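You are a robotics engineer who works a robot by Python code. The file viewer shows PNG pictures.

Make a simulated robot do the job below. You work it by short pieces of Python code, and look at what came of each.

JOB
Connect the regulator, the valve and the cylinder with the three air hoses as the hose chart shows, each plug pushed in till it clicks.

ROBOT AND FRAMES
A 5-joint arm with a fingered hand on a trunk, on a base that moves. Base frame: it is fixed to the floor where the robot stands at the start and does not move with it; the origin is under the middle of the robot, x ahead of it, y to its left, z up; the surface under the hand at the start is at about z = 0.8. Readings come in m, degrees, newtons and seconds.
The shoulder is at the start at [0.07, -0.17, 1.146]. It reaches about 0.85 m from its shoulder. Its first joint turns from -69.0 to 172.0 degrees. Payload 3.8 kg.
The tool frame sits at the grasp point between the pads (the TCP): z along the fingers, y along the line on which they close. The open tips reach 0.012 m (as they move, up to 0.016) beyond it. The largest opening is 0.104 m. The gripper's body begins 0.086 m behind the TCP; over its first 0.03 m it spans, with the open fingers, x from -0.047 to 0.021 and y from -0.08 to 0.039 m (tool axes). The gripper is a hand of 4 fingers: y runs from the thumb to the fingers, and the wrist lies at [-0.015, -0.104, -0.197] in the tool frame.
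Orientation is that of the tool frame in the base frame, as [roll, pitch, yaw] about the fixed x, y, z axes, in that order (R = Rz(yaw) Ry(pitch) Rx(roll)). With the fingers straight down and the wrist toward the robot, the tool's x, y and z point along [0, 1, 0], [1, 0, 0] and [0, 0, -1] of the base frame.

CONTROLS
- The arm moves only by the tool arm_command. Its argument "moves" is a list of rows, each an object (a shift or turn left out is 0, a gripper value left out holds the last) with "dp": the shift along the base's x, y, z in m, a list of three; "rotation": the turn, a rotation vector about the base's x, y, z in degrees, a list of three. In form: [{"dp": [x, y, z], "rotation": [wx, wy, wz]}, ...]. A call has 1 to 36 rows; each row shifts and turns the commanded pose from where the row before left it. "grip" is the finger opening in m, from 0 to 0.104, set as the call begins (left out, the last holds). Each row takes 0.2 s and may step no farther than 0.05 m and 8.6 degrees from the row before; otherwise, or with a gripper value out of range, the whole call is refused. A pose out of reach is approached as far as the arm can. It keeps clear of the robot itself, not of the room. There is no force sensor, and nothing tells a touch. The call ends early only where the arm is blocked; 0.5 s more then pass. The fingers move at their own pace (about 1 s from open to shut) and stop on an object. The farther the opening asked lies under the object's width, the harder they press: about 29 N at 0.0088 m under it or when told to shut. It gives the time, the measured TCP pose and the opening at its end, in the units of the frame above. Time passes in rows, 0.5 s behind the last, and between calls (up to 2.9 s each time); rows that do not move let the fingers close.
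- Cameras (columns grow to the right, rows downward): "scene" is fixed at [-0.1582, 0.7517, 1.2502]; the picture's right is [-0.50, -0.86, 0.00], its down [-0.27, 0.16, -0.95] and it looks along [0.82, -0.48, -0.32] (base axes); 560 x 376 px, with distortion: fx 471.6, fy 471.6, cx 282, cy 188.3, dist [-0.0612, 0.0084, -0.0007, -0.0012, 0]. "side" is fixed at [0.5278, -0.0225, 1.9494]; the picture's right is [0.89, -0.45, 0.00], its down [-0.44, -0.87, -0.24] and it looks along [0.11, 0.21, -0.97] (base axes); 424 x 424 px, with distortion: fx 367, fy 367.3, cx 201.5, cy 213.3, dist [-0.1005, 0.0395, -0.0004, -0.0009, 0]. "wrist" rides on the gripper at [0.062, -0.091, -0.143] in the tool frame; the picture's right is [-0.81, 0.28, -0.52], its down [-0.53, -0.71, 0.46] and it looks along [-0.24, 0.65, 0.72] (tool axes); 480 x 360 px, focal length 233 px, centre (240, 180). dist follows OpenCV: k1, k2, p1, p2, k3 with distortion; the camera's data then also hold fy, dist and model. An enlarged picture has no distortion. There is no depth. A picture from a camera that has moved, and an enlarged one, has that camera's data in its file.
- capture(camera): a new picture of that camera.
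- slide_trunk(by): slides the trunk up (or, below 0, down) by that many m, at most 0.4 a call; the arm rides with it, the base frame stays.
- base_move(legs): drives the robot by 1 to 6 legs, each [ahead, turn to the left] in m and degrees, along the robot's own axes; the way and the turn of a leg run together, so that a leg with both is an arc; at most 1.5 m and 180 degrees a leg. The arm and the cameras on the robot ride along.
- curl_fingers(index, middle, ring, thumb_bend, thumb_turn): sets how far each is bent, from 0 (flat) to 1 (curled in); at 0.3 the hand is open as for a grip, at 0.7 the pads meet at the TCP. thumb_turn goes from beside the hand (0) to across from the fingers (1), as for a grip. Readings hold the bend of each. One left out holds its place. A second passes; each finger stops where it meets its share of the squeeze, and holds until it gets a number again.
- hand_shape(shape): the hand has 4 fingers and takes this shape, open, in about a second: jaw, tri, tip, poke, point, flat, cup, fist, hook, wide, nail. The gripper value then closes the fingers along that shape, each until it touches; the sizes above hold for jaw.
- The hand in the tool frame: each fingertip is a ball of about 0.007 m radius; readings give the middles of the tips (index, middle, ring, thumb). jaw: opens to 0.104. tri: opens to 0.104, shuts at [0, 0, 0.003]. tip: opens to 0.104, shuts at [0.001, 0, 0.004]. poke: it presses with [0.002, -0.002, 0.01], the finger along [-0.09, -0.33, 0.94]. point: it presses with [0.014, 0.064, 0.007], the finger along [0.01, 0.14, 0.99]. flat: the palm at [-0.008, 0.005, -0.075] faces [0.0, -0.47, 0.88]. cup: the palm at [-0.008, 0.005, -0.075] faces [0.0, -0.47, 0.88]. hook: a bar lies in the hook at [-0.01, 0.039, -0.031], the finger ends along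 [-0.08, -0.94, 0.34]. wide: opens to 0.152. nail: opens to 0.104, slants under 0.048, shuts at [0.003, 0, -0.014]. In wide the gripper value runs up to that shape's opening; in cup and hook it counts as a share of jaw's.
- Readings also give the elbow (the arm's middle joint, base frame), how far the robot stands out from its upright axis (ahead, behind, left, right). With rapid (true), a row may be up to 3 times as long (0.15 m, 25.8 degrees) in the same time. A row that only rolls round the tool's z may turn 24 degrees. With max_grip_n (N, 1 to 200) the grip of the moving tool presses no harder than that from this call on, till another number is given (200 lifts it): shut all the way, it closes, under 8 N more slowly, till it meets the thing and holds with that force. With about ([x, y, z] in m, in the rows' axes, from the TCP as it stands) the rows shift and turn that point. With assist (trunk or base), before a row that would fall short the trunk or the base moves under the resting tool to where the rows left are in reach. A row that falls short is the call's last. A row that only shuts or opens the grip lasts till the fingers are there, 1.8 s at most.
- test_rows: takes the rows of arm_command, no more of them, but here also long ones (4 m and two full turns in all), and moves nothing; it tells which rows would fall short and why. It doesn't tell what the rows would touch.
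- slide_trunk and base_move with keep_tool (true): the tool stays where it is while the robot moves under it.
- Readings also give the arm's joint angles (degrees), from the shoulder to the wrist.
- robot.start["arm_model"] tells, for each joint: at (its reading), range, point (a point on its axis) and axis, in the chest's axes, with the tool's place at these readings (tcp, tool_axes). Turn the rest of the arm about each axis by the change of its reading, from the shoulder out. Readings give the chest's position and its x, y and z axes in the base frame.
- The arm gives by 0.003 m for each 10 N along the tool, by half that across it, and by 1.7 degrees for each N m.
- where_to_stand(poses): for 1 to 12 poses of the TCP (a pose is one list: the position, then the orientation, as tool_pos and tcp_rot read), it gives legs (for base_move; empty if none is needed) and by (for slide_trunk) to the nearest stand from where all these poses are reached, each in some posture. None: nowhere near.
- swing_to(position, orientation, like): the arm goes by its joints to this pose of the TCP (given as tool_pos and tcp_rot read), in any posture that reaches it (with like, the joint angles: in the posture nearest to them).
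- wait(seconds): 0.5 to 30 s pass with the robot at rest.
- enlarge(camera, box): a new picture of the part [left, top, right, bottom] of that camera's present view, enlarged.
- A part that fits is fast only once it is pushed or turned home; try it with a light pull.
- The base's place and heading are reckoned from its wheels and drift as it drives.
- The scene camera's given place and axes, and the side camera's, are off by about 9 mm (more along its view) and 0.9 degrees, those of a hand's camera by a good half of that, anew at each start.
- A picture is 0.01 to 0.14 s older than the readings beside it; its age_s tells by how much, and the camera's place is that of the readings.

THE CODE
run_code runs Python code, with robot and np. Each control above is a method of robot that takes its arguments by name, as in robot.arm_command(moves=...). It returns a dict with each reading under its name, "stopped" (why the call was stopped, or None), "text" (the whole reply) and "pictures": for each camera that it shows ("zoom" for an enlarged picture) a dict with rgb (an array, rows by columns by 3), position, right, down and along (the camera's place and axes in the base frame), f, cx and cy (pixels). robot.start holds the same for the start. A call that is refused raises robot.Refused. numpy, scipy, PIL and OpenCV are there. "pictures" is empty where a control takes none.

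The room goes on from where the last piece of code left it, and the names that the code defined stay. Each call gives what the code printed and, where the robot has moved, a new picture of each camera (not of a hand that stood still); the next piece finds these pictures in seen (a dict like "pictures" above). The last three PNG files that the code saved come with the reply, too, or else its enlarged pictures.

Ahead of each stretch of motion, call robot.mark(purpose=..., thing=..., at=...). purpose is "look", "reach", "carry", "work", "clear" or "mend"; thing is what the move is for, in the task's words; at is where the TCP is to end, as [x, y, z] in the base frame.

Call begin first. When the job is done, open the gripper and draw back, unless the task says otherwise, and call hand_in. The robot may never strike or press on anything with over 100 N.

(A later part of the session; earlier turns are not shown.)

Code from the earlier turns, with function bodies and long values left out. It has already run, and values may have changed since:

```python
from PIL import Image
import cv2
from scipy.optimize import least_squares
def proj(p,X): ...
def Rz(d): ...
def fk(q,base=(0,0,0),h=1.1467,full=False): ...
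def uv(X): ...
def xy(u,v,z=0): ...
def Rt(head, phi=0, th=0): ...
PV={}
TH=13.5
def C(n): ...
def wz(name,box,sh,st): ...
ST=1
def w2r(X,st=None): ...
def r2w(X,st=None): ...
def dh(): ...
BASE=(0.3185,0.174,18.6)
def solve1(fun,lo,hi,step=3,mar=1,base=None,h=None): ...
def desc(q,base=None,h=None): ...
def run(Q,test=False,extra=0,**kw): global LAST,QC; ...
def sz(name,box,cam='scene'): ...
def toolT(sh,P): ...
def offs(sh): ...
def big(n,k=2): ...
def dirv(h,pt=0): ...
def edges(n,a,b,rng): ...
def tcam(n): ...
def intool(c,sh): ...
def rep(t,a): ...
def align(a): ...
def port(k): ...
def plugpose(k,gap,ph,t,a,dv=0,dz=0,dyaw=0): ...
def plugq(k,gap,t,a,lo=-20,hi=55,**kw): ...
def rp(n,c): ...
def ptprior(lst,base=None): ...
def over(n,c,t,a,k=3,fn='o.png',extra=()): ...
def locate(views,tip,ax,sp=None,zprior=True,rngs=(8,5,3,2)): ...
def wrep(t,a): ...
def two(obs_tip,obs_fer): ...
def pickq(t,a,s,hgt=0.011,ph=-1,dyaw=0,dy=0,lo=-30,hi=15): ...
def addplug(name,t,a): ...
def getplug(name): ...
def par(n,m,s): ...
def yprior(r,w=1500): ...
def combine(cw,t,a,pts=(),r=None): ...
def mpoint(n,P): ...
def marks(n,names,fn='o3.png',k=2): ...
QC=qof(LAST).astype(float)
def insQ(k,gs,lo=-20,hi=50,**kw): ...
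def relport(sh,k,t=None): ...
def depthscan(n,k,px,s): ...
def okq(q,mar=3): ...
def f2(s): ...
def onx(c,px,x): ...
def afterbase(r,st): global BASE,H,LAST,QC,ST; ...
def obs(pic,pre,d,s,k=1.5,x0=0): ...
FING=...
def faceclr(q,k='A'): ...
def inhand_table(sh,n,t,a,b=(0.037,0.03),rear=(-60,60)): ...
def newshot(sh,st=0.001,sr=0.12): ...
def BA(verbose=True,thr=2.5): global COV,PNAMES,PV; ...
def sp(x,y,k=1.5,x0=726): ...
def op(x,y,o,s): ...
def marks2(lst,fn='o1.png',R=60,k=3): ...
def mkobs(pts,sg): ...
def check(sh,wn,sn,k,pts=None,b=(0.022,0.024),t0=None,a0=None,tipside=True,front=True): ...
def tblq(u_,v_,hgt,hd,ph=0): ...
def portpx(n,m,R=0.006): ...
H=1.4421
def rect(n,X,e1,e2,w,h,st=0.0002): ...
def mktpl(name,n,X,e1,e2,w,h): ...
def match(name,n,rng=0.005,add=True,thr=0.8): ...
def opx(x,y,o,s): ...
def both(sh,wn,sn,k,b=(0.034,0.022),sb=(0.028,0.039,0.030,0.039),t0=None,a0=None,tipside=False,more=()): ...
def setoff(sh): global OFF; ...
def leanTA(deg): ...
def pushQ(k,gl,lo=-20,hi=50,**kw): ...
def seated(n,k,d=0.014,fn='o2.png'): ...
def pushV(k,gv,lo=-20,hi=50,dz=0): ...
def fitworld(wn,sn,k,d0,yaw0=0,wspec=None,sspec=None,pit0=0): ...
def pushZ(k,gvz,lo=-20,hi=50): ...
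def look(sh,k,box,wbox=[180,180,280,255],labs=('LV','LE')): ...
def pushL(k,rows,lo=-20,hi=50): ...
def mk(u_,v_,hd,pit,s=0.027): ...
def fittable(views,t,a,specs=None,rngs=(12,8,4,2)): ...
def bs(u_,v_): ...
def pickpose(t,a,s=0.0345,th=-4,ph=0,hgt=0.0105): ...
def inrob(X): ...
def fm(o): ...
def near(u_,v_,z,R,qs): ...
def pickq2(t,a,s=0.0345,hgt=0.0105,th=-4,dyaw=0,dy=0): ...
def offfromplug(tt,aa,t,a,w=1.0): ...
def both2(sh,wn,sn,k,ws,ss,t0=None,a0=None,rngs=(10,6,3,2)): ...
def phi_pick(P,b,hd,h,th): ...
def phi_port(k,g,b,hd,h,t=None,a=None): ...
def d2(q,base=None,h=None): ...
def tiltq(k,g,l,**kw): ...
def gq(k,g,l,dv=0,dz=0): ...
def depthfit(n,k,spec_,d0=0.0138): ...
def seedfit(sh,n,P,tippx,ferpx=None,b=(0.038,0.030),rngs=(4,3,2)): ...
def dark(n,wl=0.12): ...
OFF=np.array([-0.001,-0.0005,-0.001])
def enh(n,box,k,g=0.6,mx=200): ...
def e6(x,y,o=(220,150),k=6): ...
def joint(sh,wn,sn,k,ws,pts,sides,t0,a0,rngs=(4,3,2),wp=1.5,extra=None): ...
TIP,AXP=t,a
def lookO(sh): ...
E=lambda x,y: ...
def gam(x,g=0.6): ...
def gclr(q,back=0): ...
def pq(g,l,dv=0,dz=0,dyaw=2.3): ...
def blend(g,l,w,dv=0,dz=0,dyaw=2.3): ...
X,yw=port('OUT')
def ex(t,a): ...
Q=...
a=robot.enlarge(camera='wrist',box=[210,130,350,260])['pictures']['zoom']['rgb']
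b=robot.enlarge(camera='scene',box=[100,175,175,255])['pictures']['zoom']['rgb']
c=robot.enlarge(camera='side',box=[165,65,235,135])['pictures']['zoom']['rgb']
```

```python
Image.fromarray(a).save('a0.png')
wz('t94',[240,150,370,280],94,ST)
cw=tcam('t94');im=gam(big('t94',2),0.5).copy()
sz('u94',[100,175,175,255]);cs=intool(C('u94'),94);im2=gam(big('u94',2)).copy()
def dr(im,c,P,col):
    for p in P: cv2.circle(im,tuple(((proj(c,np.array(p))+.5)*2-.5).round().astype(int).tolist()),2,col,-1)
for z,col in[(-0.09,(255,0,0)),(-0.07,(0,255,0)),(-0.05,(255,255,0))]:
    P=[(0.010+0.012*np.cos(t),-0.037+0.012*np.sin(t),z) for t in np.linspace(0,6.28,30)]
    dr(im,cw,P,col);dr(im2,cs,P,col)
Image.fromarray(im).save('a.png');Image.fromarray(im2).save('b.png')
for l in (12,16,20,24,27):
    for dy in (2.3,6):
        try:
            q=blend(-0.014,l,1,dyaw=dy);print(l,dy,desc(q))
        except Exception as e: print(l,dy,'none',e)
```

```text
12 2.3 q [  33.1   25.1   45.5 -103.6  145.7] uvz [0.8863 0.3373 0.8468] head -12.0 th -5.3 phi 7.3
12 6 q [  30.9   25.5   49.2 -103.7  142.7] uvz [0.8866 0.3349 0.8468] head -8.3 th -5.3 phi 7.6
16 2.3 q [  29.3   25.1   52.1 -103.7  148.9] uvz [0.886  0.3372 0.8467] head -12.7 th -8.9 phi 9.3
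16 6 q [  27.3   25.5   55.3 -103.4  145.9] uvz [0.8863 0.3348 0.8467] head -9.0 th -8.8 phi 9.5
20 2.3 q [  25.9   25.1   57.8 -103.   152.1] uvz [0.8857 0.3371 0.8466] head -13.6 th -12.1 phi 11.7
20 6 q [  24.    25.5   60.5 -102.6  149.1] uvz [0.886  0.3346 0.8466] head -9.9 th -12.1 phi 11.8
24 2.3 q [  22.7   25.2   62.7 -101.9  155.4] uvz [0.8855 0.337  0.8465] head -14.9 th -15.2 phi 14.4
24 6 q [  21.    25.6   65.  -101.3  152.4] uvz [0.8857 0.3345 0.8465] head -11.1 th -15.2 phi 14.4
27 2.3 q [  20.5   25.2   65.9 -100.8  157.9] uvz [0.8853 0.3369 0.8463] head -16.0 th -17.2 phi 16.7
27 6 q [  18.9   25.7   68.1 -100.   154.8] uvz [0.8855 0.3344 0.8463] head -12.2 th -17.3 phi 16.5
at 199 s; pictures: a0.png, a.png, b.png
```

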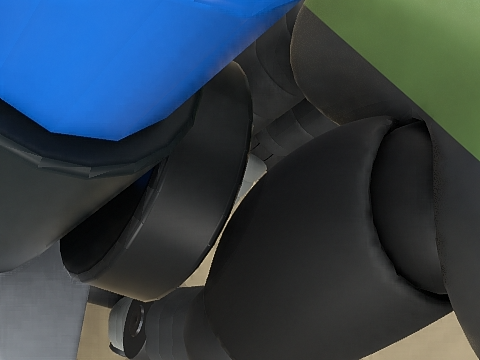

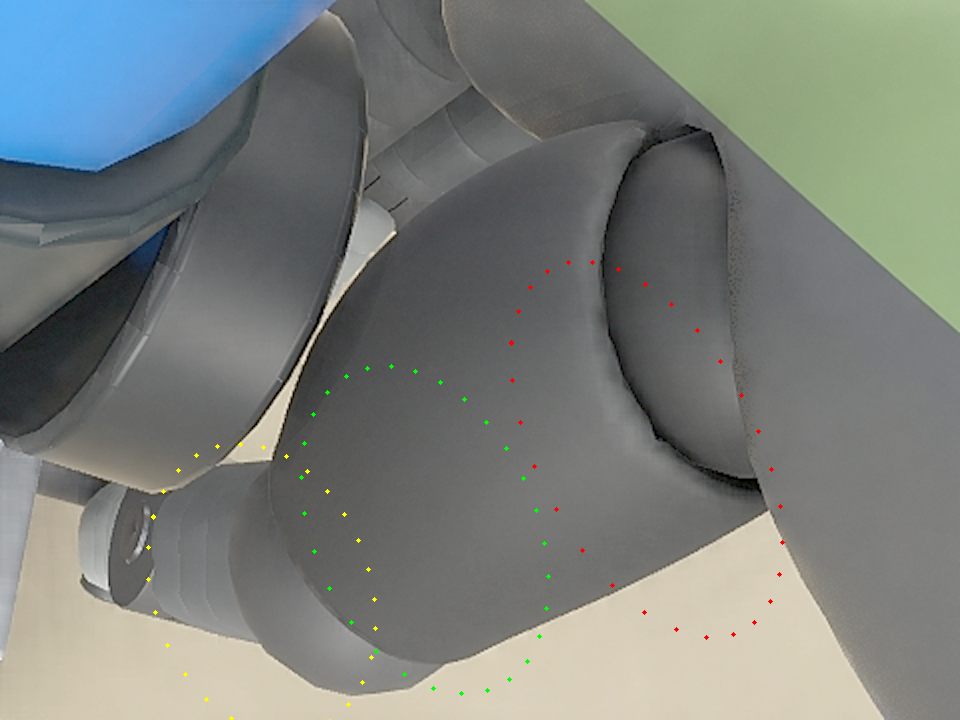

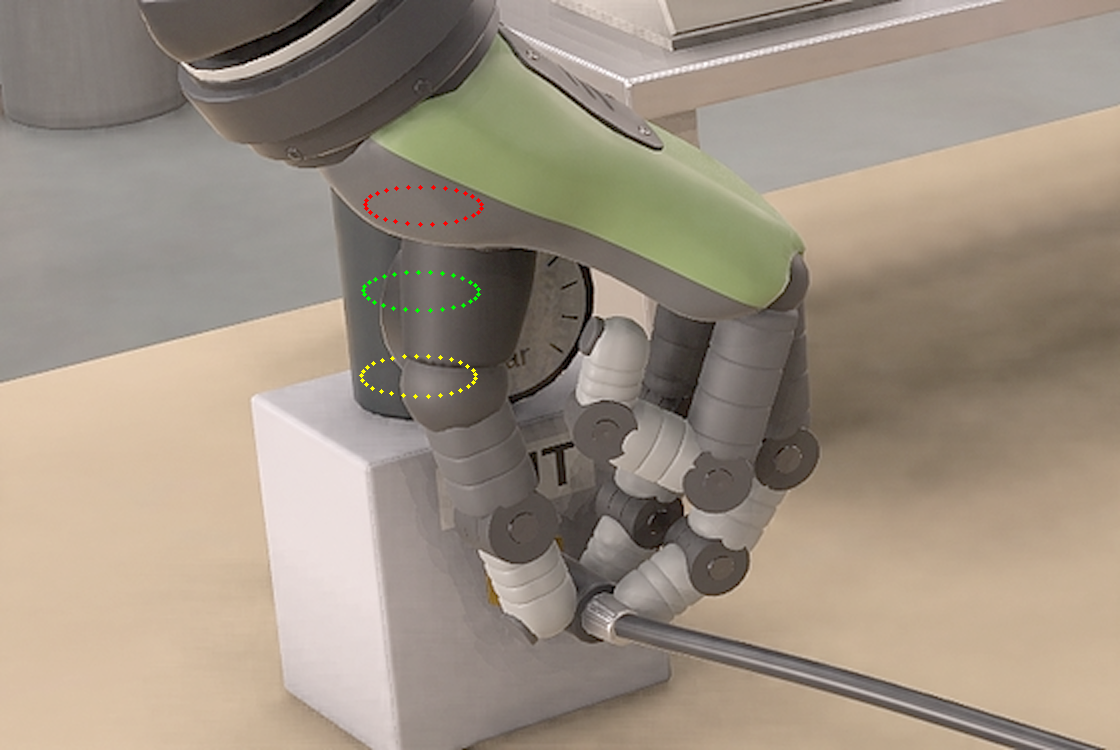

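```python
def ray_(c,px):
    d=np.array(c['along'])+np.array(c['right'])*(px[0]-c['cx'])/c['f']+np.array(c['down'])*(px[1]-c['cy'])/c['f'];return np.array(c['position']),d/np.linalg.norm(d)
h2=lambda p:((p[0]+.5)/2-.5,(p[1]+.5)/2-.5)
RY=[ray_(cw,h2(p)) for p in[(540,138),(450,185),(395,235),(330,315),(290,395),(273,470),(700,548),(620,590),(450,662)]]+[ray_(cs,h2(p)) for p in[(402,245),(405,300),(408,355),(535,255),(525,320),(505,365)]]
tt=np.linspace(0,1,25)
def tb(x):
    x=x*1e-3;Cn=np.outer(1-tt,[x[0],x[1],-0.090])+np.outer(tt,[x[2],x[3],-0.052]);return Cn,x[4]*(1-tt)+x[5]*tt+x[6]*4*tt*(1-tt)
def rs(x):
    Cn,r_=tb(x);return [1000*(np.linalg.norm(np.cross(Cn-o,d),axis=1)-r_).min() for o,d in RY]
o=least_squares(rs,[5,-30,5,-30,14,11,1.]);print(o.x.round(1),o.fun.round(1));TB=tb(o.x)
def gdist(p,R):
    Cn,r_=TB;U=np.array([uv(p+R@c_) for c_ in Cn]);rr=np.hypot(U[:,1]-0.338,U[:,2]-0.905)
    return round(float((np.hypot(np.maximum(0.909-U[:,0],0),np.maximum(rr-0.022,0))-r_).min()*1000),1)
for sh in (90,91,92,93,94): print(sh,gdist(*toolT(sh,PV)))
# gauge overlay
p_,R_=toolT(94,PV);im=gam(big('t94',2),0.5).copy()
for u_,col in[(0.909,(255,0,0)),(0.906,(0,255,0))]:
    dr(im,cw,[R_.T@(np.array(xy(u_,0.338+0.022*np.cos(t),0.905+0.022*np.sin(t)))-p_) for t in np.linspace(0,6.28,80)],col)
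Image.fromarray(im).save('a.png')
```

```text
[ 11.3 -25.4   2.5 -31.1  12.2   7.5   4.4] [-0.3  0.4  0.4  0.5  0.4  0.   0.9  0.1  0.9 -0.4 -1.6 -0.2 -0.6 -0.3 -0.3]
90 7.0
91 3.7
92 4.6
93 2.9
94 3.1
at 199 s; pictures: a.png
```

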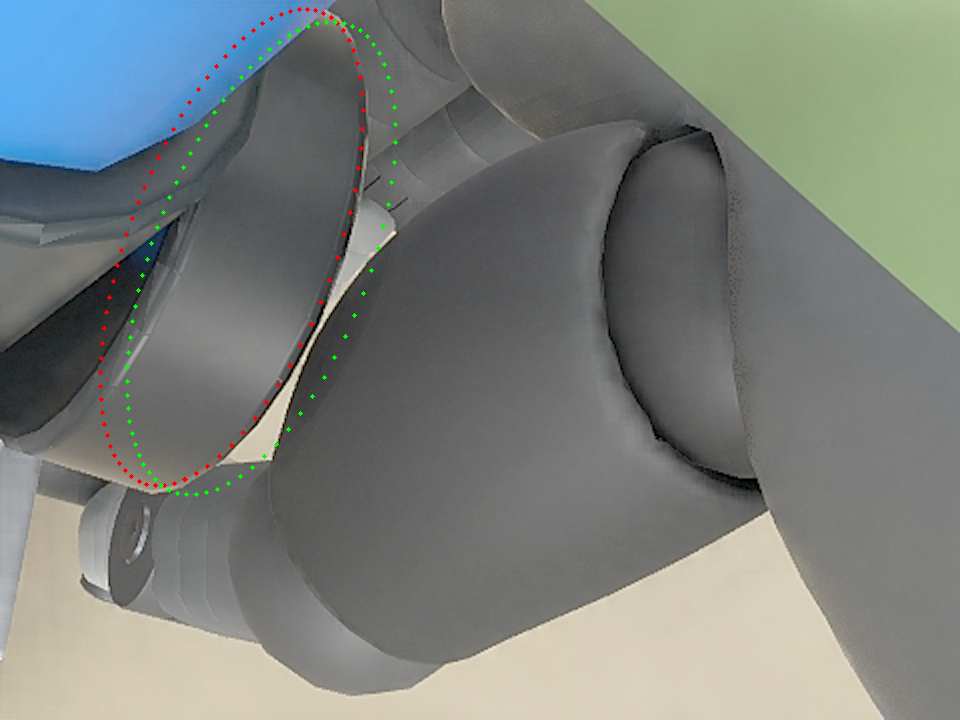

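```python
GP=np.array([0,-0.0009,0.0052])
def gpose(gu,dv,dz,hd,th):
    X,yw=port('OUT');Xw=X+Rz(yw)@np.array([gu,dv,dz])
    def f(ph):
        R=Rt(hd+TH-dh(),ph,th);return w2r(Xw)-R@GP-OFF,R
    return solve1(f,-10,45,step=1)[0][1]
def wp(q):
    p,R=fk(q,BASE,H);o=r2w(p+OFF);return o,np.array([r2w(p+OFF+R[:,i])-o for i in range(3)]).T
def info(q):
    p,R=wp(q);X,yw=port('OUT')
    return desc(q),'gauge',gdist(p,R),'fing',faceclr(q,'OUT'),'palm',np.round(uv(p+R@np.array([0.021,-0.02,-0.086]))*1000)
print(*info(QC))
for hd in(-12,-9,-6):
    for th in(-9,-12,-15,-18):
        try: print(*info(gpose(-0.0195,0,0,hd,th)))
        except Exception as e: print(hd,th,e)
for sh in (93,94):
    p_,R_=toolT(sh,PV);print((Rz(-yw)@(p_+R_@GP-X)*1000).round(1))
p_,R_=wp(QC);print('cmd',(Rz(-yw)@(p_+R_@GP-X)*1000).round(1))
```

```text
q [  35.    25.4   42.4 -101.6  145. ] uvz [0.8946 0.3409 0.8481] head -12.1 th -5.2 phi 8.1 gauge -3.8 fing [3.3, 4.7, 6.0, 23.0, 27.3, 3.1] palm [909. 343. 935.]
q [  30.3   25.1   50.6 -103.2  149.3] uvz [0.8889 0.3386 0.8475] head -13.5 th -8.9 phi 9.4 gauge 6.2 fing [9.0, 11.4, 14.4, 29.2, 35.1, 13.4] palm [897. 340. 936.]
q [  27.2   25.1   55.7 -102.8  152.2] uvz [0.8886 0.3385 0.8474] head -14.4 th -11.8 phi 11.5 gauge 10.8 fing [9.2, 12.2, 16.6, 29.5, 36.7, 17.2] palm [892. 338. 936.]
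q [  24.3   25.1   60.4 -101.9  155.3] uvz [0.8883 0.3384 0.8472] head -15.6 th -14.6 phi 13.9 gauge 15.4 fing [9.4, 13.1, 18.8, 29.9, 38.3, 21.1] palm [886. 335. 936.]
q [  21.4   25.2   64.7 -100.6  158.6] uvz [0.888  0.3382 0.847 ] head -17.1 th -17.3 phi 16.8 gauge 19.9 fing [9.6, 13.9, 21.1, 30.1, 39.7, 25.0] palm [881. 332. 935.]
q [  28.7   25.3   53.2 -102.9  147. ] uvz [0.889  0.3385 0.8475] head -10.5 th -8.9 phi 9.9 gauge 7.0 fing [7.8, 9.5, 12.1, 27.3, 32.4, 11.2] palm [897. 340. 936.]
q [  25.8   25.3   57.9 -102.4  149.9] uvz [0.8887 0.3384 0.8474] head -11.4 th -11.8 phi 11.8 gauge 11.6 fing [7.9, 10.4, 14.3, 27.6, 34.0, 15.0] palm [892. 338. 936.]
q [  23.    25.4   62.3 -101.4  152.9] uvz [0.8884 0.3382 0.8472] head -12.6 th -14.6 phi 14.2 gauge 16.1 fing [8.1, 11.2, 16.5, 28.0, 35.5, 18.8] palm [886. 335. 936.]
q [ 20.3  25.5  66.3 -99.9 156.2] uvz [0.8882 0.3381 0.847 ] head -14.2 th -17.3 phi 16.9 gauge 20.4 fing [8.3, 12.0, 18.7, 28.3, 37.0, 22.6] palm [881. 332. 935.]
q [  27.3   25.5   55.5 -102.6  144.6] uvz [0.8891 0.3384 0.8475] head -7.6 th -8.9 phi 10.2 gauge 7.8 fing [6.5, 7.7, 9.8, 25.3, 29.7, 9.1] palm [897. 340. 936.]
q [  24.5   25.6   60.  -101.8  147.5] uvz [0.8888 0.3383 0.8473] head -8.5 th -11.7 phi 12.1 gauge 12.2 fing [6.7, 8.5, 12.0, 25.7, 31.2, 12.8] palm [892. 337. 936.]
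q [  21.8   25.7   64.1 -100.7  150.5] uvz [0.8885 0.3381 0.8472] head -9.7 th -14.6 phi 14.4 gauge 16.6 fing [6.9, 9.3, 14.1, 26.0, 32.7, 16.4] palm [887. 334. 936.]
q [ 19.2  25.8  67.8 -99.2 153.8] uvz [0.8883 0.338  0.847 ] head -11.2 th -17.3 phi 17.0 gauge 20.9 fing [7.1, 10.1, 16.2, 26.3, 34.2, 20.1] palm [881. 331. 935.]
[-26.9  -1.2  -1. ]
[-25.4  -1.7  -0.4]
cmd [-14.2   2.2   0.6]
at 199 s; pictures: none, as the robot has not moved
```

```python
Q=[gpose(g,v,z,hd,th) for g,v,z,hd,th in[(-0.0215,0.0009,0.0003,-11.3,-5.3),(-0.0258,0.0001,0.0002,-11,-6.5),(-0.026,0,0.0002,-10.3,-8.5),(-0.026,0,0.0002,-9.6,-10.6),(-0.026,0,0.0002,-9,-12.7)]]
for q in Q: print(*info(q))
robot.mark(purpose='mend',thing='black hose plug in port OUT: lean the hand off the gauge',at=[float(x) for x in r2w(fk(Q[-1],BASE,H)[0])])
r=run(Q,grip=0,max_grip_n=6)
lookO(95);seated('s95','OUT');Image.open('c.png').save('c2.png');Image.open('d.png').save('d2.png');Image.open('o1.png').save('o3.png')
```

```text
q [  33.5   25.1   45.1 -103.4  145.6] uvz [0.8873 0.3396 0.8479] head -12.0 th -5.3 phi 7.5 gauge 3.0 fing [10.6, 12.0, 13.2, 30.2, 34.5, 10.2] palm [902. 343. 935.]
q [  31.3   24.9   49.1 -104.5  146.7] uvz [0.8829 0.3388 0.8478] head -11.9 th -6.4 phi 7.8 gauge 9.0 fing [14.8, 16.4, 18.1, 34.5, 39.2, 15.8] palm [895. 342. 935.]
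q [  28.8   24.9   53.3 -104.4  148. ] uvz [0.8825 0.3386 0.8477] head -11.6 th -8.4 phi 9.1 gauge 12.4 fing [14.8, 16.7, 19.2, 34.5, 39.8, 18.0] palm [892. 341. 936.]
q [  26.4   25.    57.3 -104.   149.5] uvz [0.8823 0.3385 0.8476] head -11.5 th -10.4 phi 10.6 gauge 15.8 fing [14.6, 16.8, 20.2, 34.4, 40.3, 20.2] palm [888. 339. 936.]
q [  24.2   25.    60.9 -103.3  151.1] uvz [0.8822 0.3384 0.8475] head -11.7 th -12.4 phi 12.2 gauge 19.1 fing [14.5, 17.0, 21.3, 34.2, 40.9, 22.4] palm [884. 337. 936.]
t 200.5 stopped None pos [0.7889, 0.5173, 0.8455] rot [-169.1, -10.8, 1.2] open 0.0017 q [  25.6   25.1   58.1 -103.5  149.3] chest [0.2152, 0.2147, 1.3622] [-0.814, 0.126]
   tips [[0.0092, 0.0088, 0.0052], [-0.0085, 0.0101, 0.0038], [-0.0248, -0.0051, -0.0659], [-0.003, -0.0138, 0.0036]] [0.65, 0.68, 1.0, 0.69, 1.0]
   aim [0.7882 0.5182 0.8475] q [  24.2   25.    60.9 -103.3  151.1] err mm [ 0.7 -0.9 -2. ] rot err [-1.3  1.6  0.3]
overlay origin 0.0 55.5 scale 2.0833333333333335
overlay origin 72.33333333333333 65.66666666666667 scale 3.45821325648415
at 200 s; pictures: scene, wrist, side, c2.png, d2.png, o3.png
```

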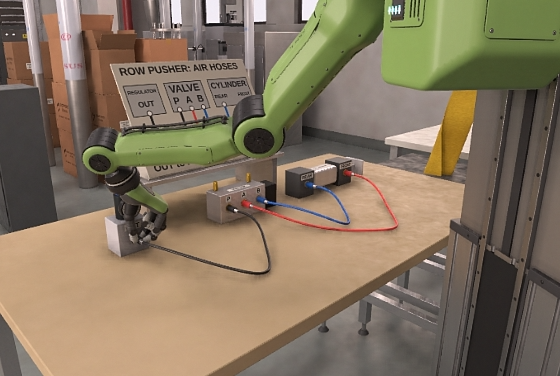

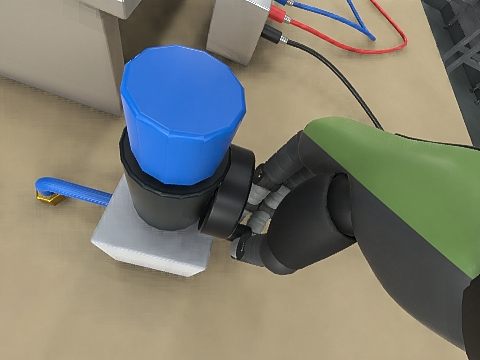

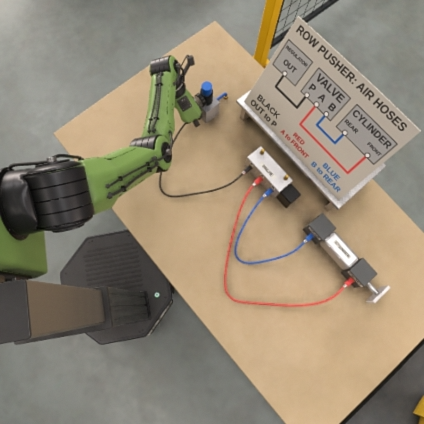

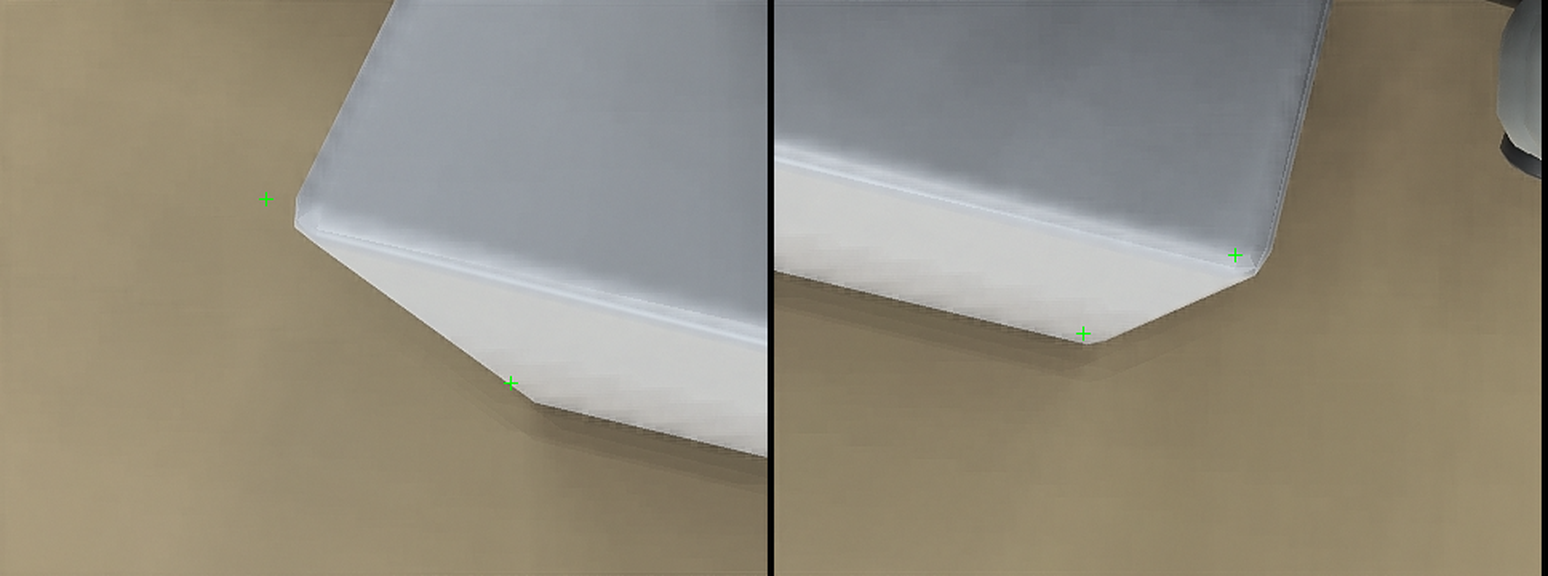

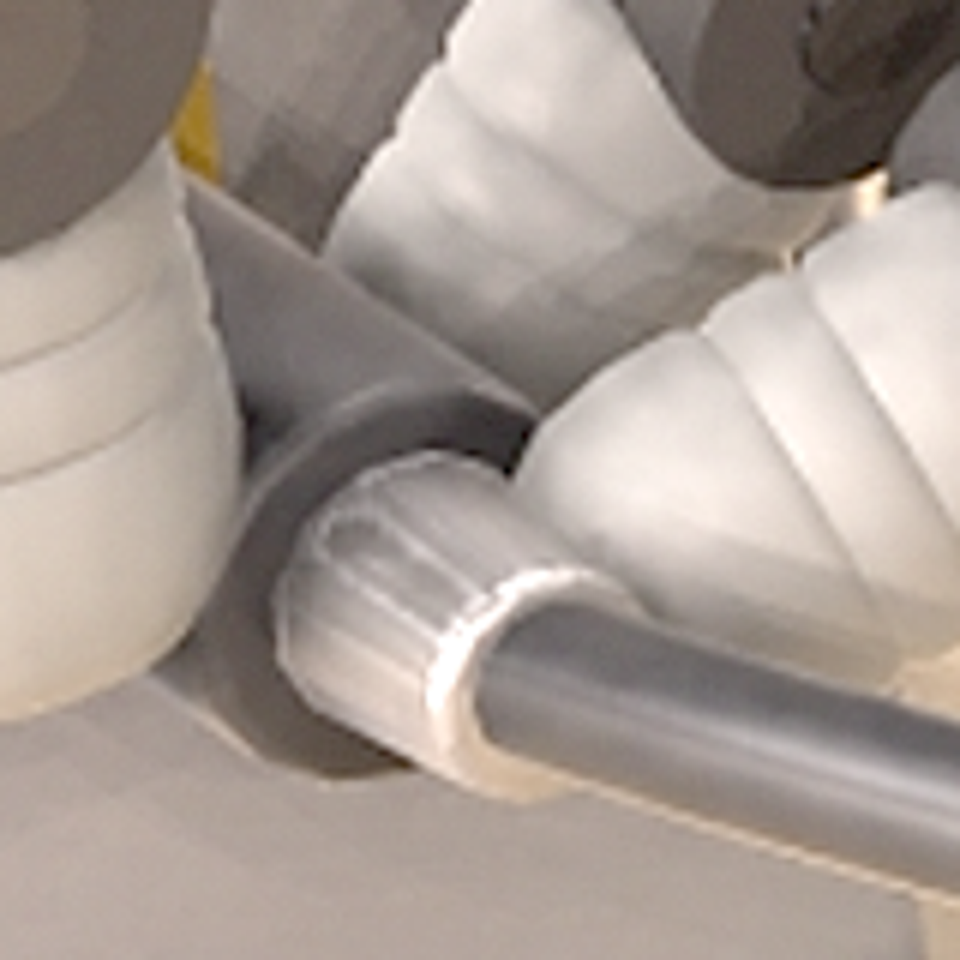

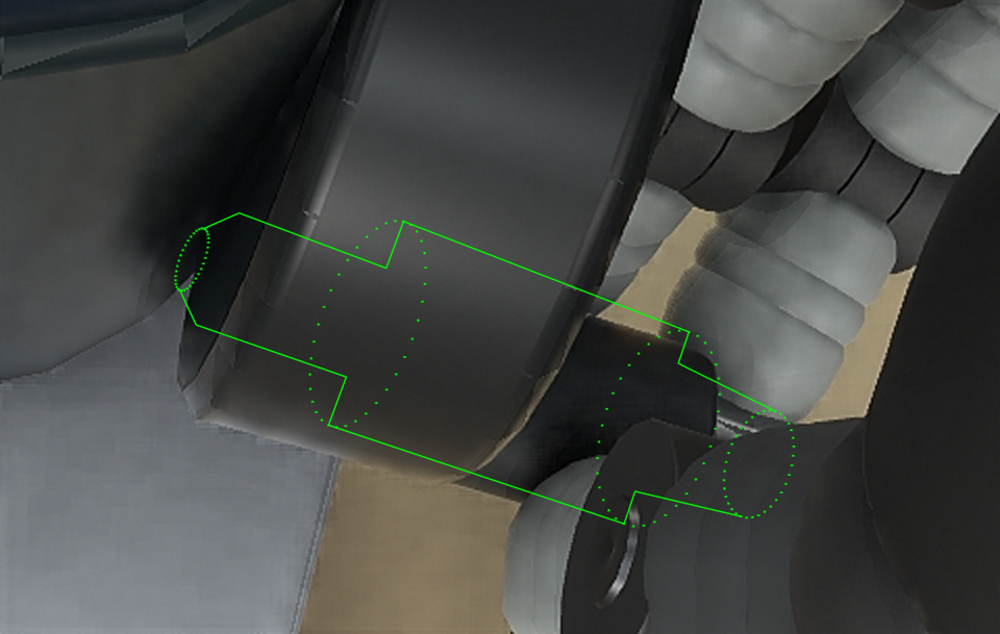

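```python
obs('w95a','reg:',dict(tbl=(290,221),bbl=(527,400)),2.0,k=1.6)
obs('w95b','reg:',dict(tfl=(1264,273),bfl=(1093,347)),2.0,k=1.6,x0=774.4)
BA()
print(relport(95,'OUT'),offs(95))
p_,R_=toolT(95,PV);print('G',(Rz(-yw)@(p_+R_@GP-X)*1000).round(1),'gauge',gdist(p_,R_))
# rear centre of body: scene ray + wrist ray
cs=C('s95');cw=C('w95')
o1,d1=ray_(cs,E(372,582))
for u_ in(7,8,9,10,11):
    s=((-0.04+u_/1000)-(dirv(yw)@(o1-X)))/(dirv(yw)@d1);P=o1+s*d1
    print(u_,(Rz(-yw)@(P-X)*1000).round(1),'in tool',(R_.T@(P-p_)*1000).round(1))
print('old rear in tool',((TIP-AXP*0.04)*1000).round(1))
u_=9;s=((-0.04+u_/1000)-(dirv(yw)@(o1-X)))/(dirv(yw)@d1);P=o1+s*d1;a_w=(X+dirv(yw)*0.005-P);a_w/=np.linalg.norm(a_w)
over('w95',cw,P+a_w*0.04,a_w,k=2,fn='o1.png');over('s95',cs,P+a_w*0.04,a_w,fn='o2.png')
```

```text
cost 350.2 n 836
[10.2  0.3 11.4] (array([ 0.0022, -0.0024, -0.003 ]), array([-1.5275,  1.6591,  0.4933]))
G [-24.5  -0.8  -0.6] gauge 14.9
7 [-33.    2.3  -0.1] in tool [-8.7 -2.8  3.4]
8 [-32.    1.8  -0.6] in tool [-7.7 -2.3  4. ]
9 [-31.    1.3  -1.1] in tool [-6.8 -1.9  4.6]
10 [-30.    0.8  -1.6] in tool [-5.8 -1.5  5.2]
11 [-29.    0.3  -2.1] in tool [-4.8 -1.1  5.8]
old rear in tool [-3.3 -0.1  4.7]
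overlay origin 0.0 83.0 scale 2.0833333333333335
overlay origin 84.0 71.66666666666667 scale 3.310344827586207
at 200 s; pictures: o1.png, o2.png
```

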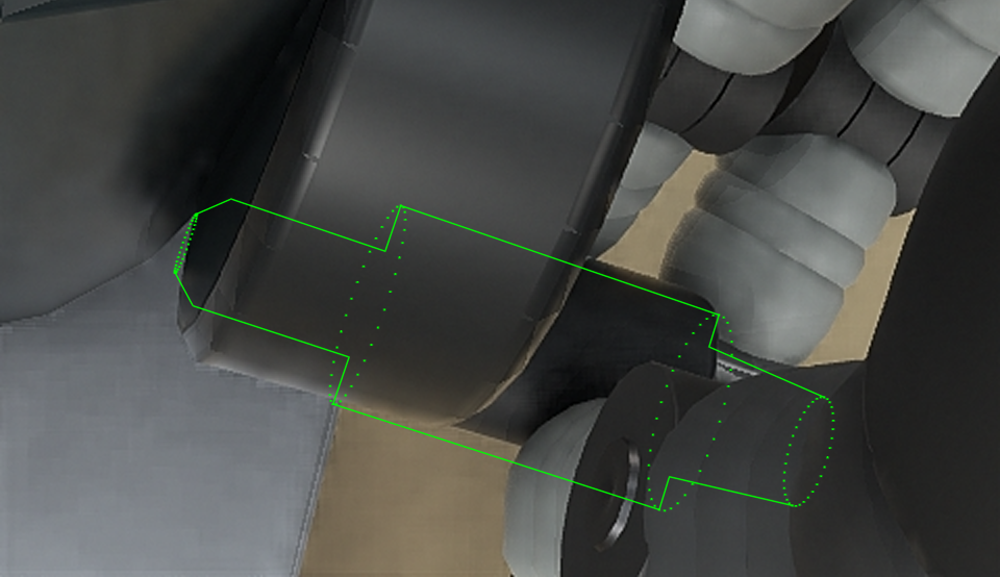

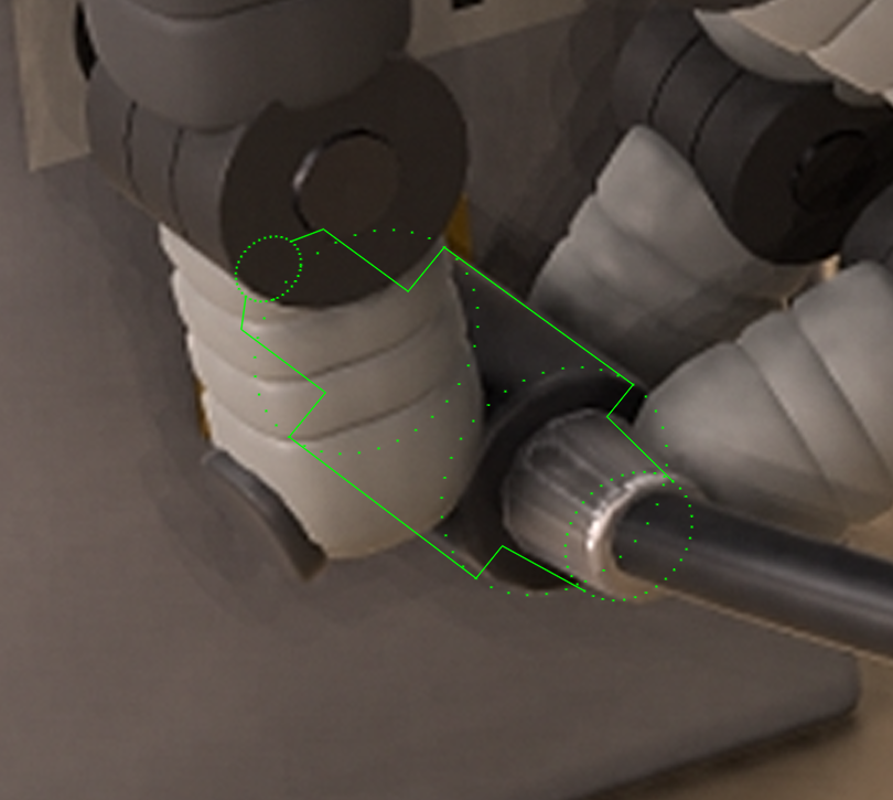

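```python
Q=[gpose(g,v,z,-9,th) for g,v,z,th in[(-0.0255,0,0.0009,-12.7),(-0.0235,0.0003,0.0014,-12.6),(-0.021,0.0008,0.0017,-12.6),(-0.0185,0.0014,0.0019,-12.6),(-0.016,0.0019,0.002,-12.7)]]
for q in Q: print(*info(q))
robot.mark(purpose='work',thing='black hose plug into regulator port OUT',at=[float(x) for x in r2w(fk(Q[-1],BASE,H)[0])])
r=run(Q,grip=0,max_grip_n=18)
lookO(96);seated('s96','OUT');Image.open('c.png').save('c2.png');Image.open('o1.png').save('o3.png')
```

```text
q [  24.2   25.1   61.  -103.4  151. ] uvz [0.8826 0.3384 0.8482] head -11.7 th -12.4 phi 12.2 gauge 18.6 fing [14.0, 16.6, 20.8, 33.7, 40.4, 21.9] palm [885. 337. 937.]
q [  24.6   25.2   60.3 -103.2  150.8] uvz [0.8846 0.3387 0.8487] head -11.6 th -12.3 phi 12.2 gauge 16.5 fing [12.0, 14.5, 18.7, 31.7, 38.3, 19.8] palm [887. 338. 937.]
q [  25.1   25.3   59.6 -102.8  150.6] uvz [0.8871 0.3392 0.849 ] head -11.7 th -12.3 phi 12.3 gauge 14.0 fing [9.5, 12.0, 16.2, 29.2, 35.8, 17.3] palm [889. 338. 938.]
q [  25.5   25.4   58.9 -102.4  150.4] uvz [0.8896 0.3397 0.8492] head -11.7 th -12.3 phi 12.4 gauge 11.6 fing [7.0, 9.5, 13.7, 26.7, 33.3, 14.8] palm [892. 338. 938.]
q [  25.9   25.5   58.3 -101.9  150.3] uvz [0.8921 0.3402 0.8493] head -11.7 th -12.4 phi 12.5 gauge 9.2 fing [4.5, 7.1, 11.3, 24.2, 30.9, 12.4] palm [894. 339. 938.]
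t 201.7 stopped None pos [0.7965, 0.5197, 0.8461] rot [-169.2, -10.6, 1.1] open 0.0017 q [  27.2   25.4   55.5 -102.5  148.6] chest [0.2144, 0.2142, 1.3608] [-0.814, 0.126]
   tips [[0.0101, 0.009, 0.005], [-0.0098, 0.0104, 0.0056], [-0.0257, -0.0042, -0.0654], [-0.004, -0.011, 0.0031]] [0.66, 0.67, 1.0, 0.68, 1.0]
   aim [0.7974 0.5222 0.8493] q [  25.9   25.5   58.3 -101.9  150.3] err mm [-0.9 -2.5 -3.2] rot err [-1.7  1.8  0.2]
overlay origin 0.0 55.5 scale 2.0833333333333335
overlay origin 72.33333333333333 65.66666666666667 scale 3.45821325648415
at 202 s; pictures: scene, wrist, side, o2.png, c2.png, o3.png
```

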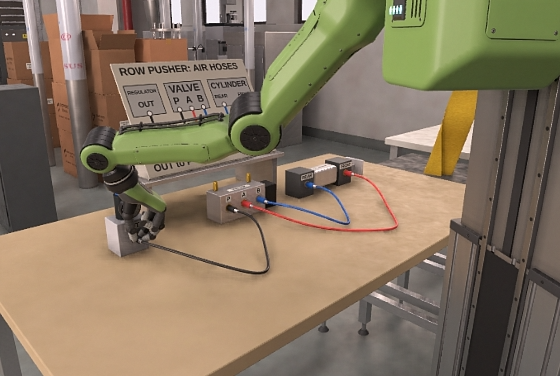

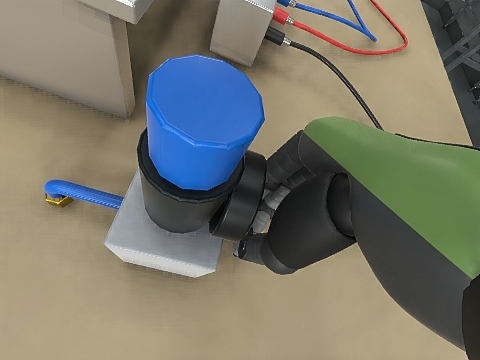

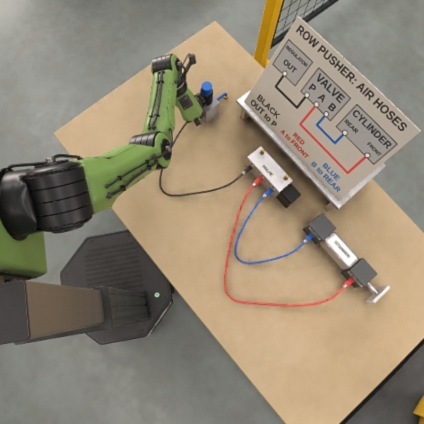

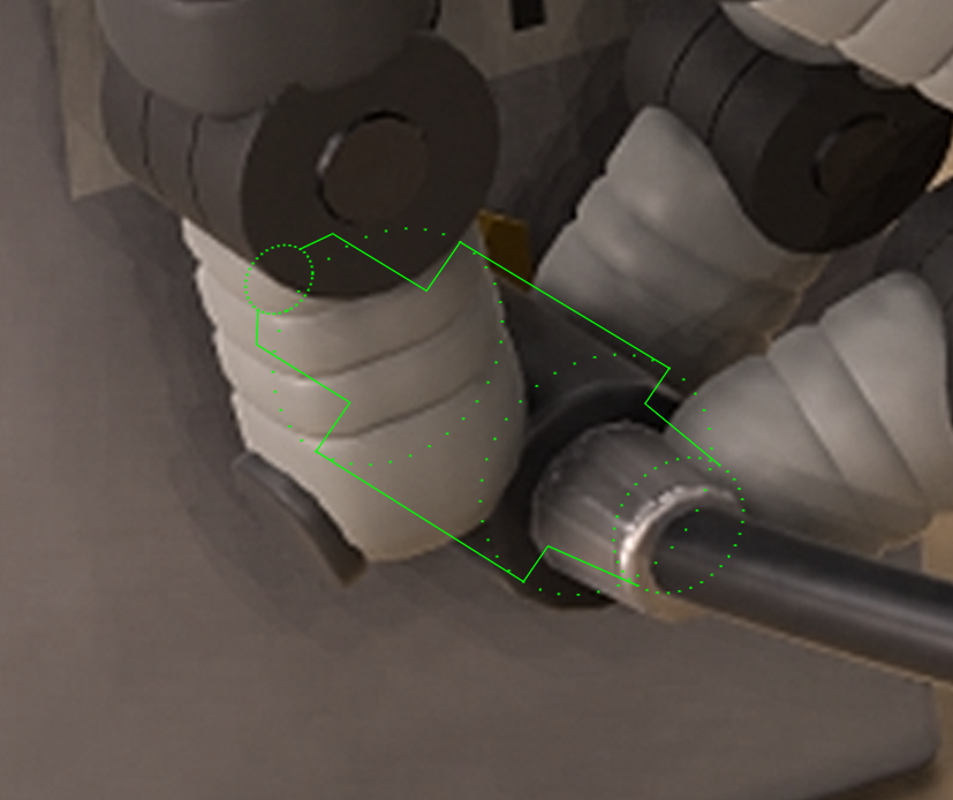

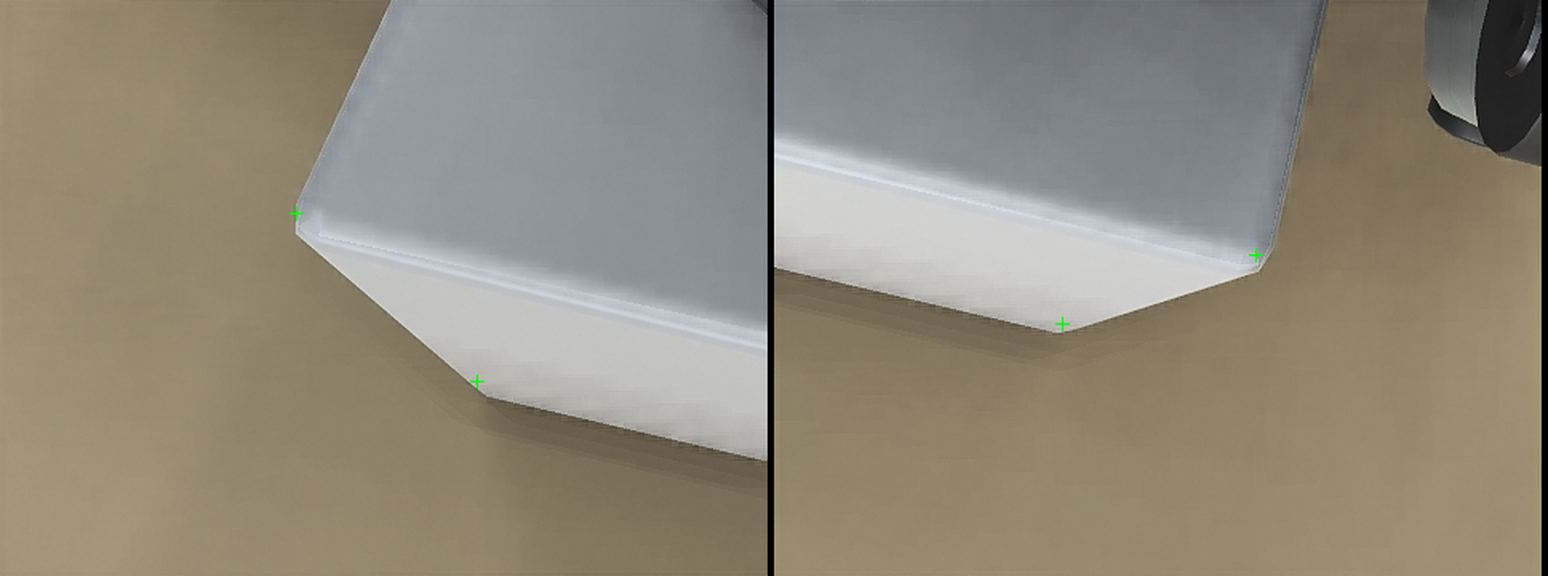

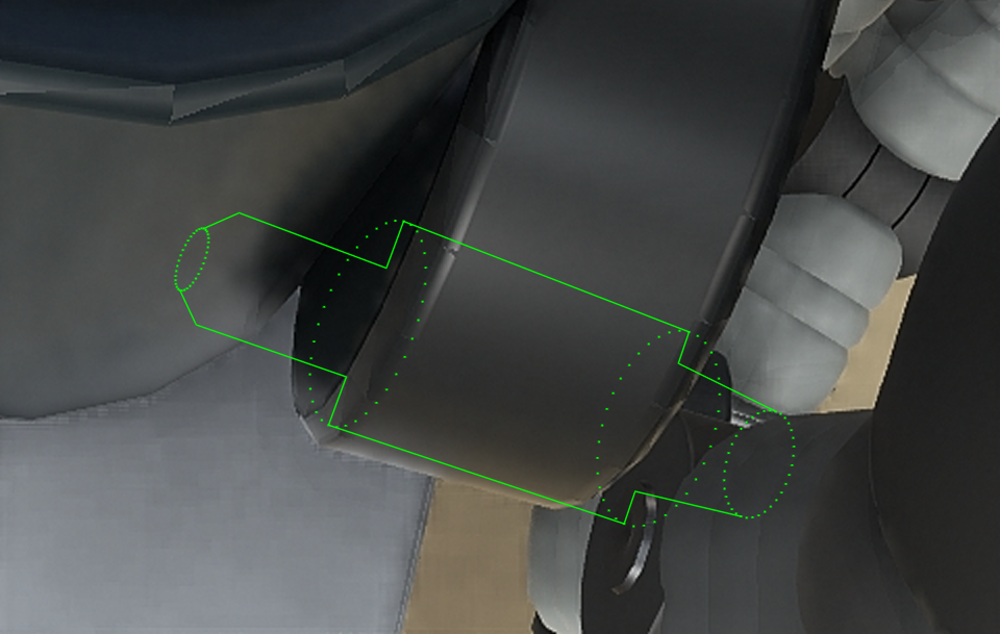

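```python
obs('w96a','reg:',dict(tbl=(291,228),bbl=(479,395)),2.0,k=1.6)
obs('w96b','reg:',dict(tfl=(1266,270),bfl=(1062,335)),2.0,k=1.6,x0=774.4)
BA()
print(offs(96))
p_,R_=toolT(96,PV);print('G',(Rz(-yw)@(p_+R_@GP-X)*1000).round(1),'gauge',gdist(p_,R_),'fing',[round(float(-(Rz(-yw)@(p_+R_@np.array(c_)-X))[0]-r_)*1000,1) for c_,r_ in FING])
wz('v96',[225,195,265,225+10],96,ST) if False else None
over('w96',C('w96'),X+dirv(yw)*0.014,dirv(yw),k=2,fn='o1.png')
Image.fromarray(gam(np.array(Image.open('o1.png').convert('RGB')),0.6)).save('o1.png')
Image.open('d.png').save('d2.png')
```

```text
cost 356.5 n 844
(array([-0.0018, -0.0043, -0.0033]), array([-1.8281,  1.8577,  0.2002]))
G [-19.   -0.1   0.8] gauge 9.1 fing [7.4, 9.6, 13.0, 27.1, 33.0, 13.0]
overlay origin 0.0 84.0 scale 2.0833333333333335
at 202 s; pictures: o1.png, d2.png
```

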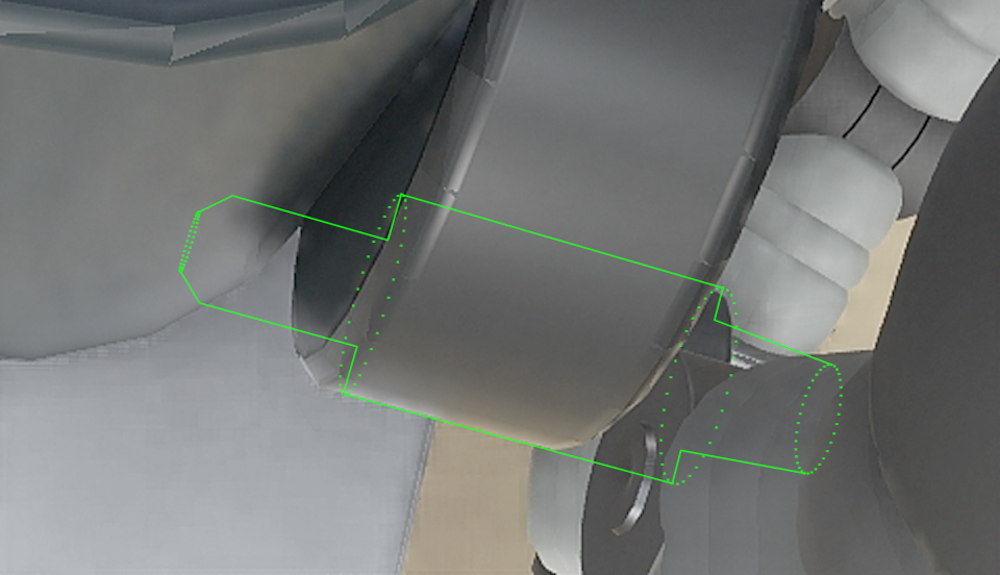

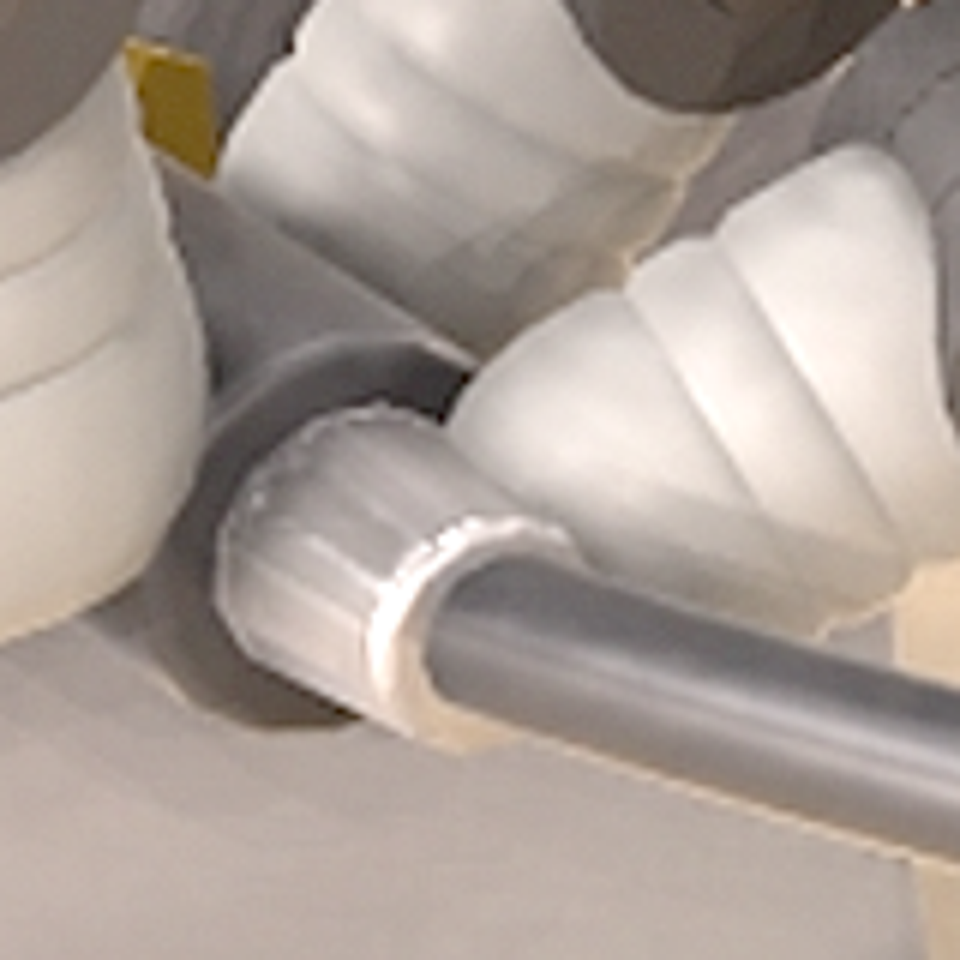

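```python
Q=[gpose(g,v,z,-9,th) for g,v,z,th in[(-0.0142,0.0023,0.0022,-12.9),(-0.0125,0.0026,0.0024,-13.1)]]
robot.mark(purpose='work',thing='press the black hose plug home in port OUT',at=[float(x) for x in r2w(fk(Q[-1],BASE,H)[0])])
r=run(Q)
lookO(97);seated('s97','OUT');Image.open('c.png').save('c2.png');Image.open('d.png').save('d2.png')
```

```text
t 202.2 stopped None pos [0.7967, 0.5198, 0.8462] rot [-168.9, -10.8, 1.1] open 0.0017 q [  27.1   25.4   55.4 -102.   148.8] chest [0.2137, 0.2146, 1.3623] [-0.814, 0.126]
   tips [[0.0101, 0.009, 0.005], [-0.0098, 0.0104, 0.0056], [-0.0257, -0.0042, -0.0654], [-0.004, -0.011, 0.0031]] [0.66, 0.67, 1.0, 0.68, 1.0]
   aim [0.8006 0.5236 0.8497] q [  26.1   25.6   57.8 -101.2  150.5] err mm [-3.9 -3.8 -3.5] rot err [-1.9  2.   0.3]
overlay origin 0.0 55.5 scale 2.0833333333333335
overlay origin 72.33333333333333 65.66666666666667 scale 3.45821325648415
at 202 s; pictures: scene, wrist, side, o2.png, c2.png, d2.png
```

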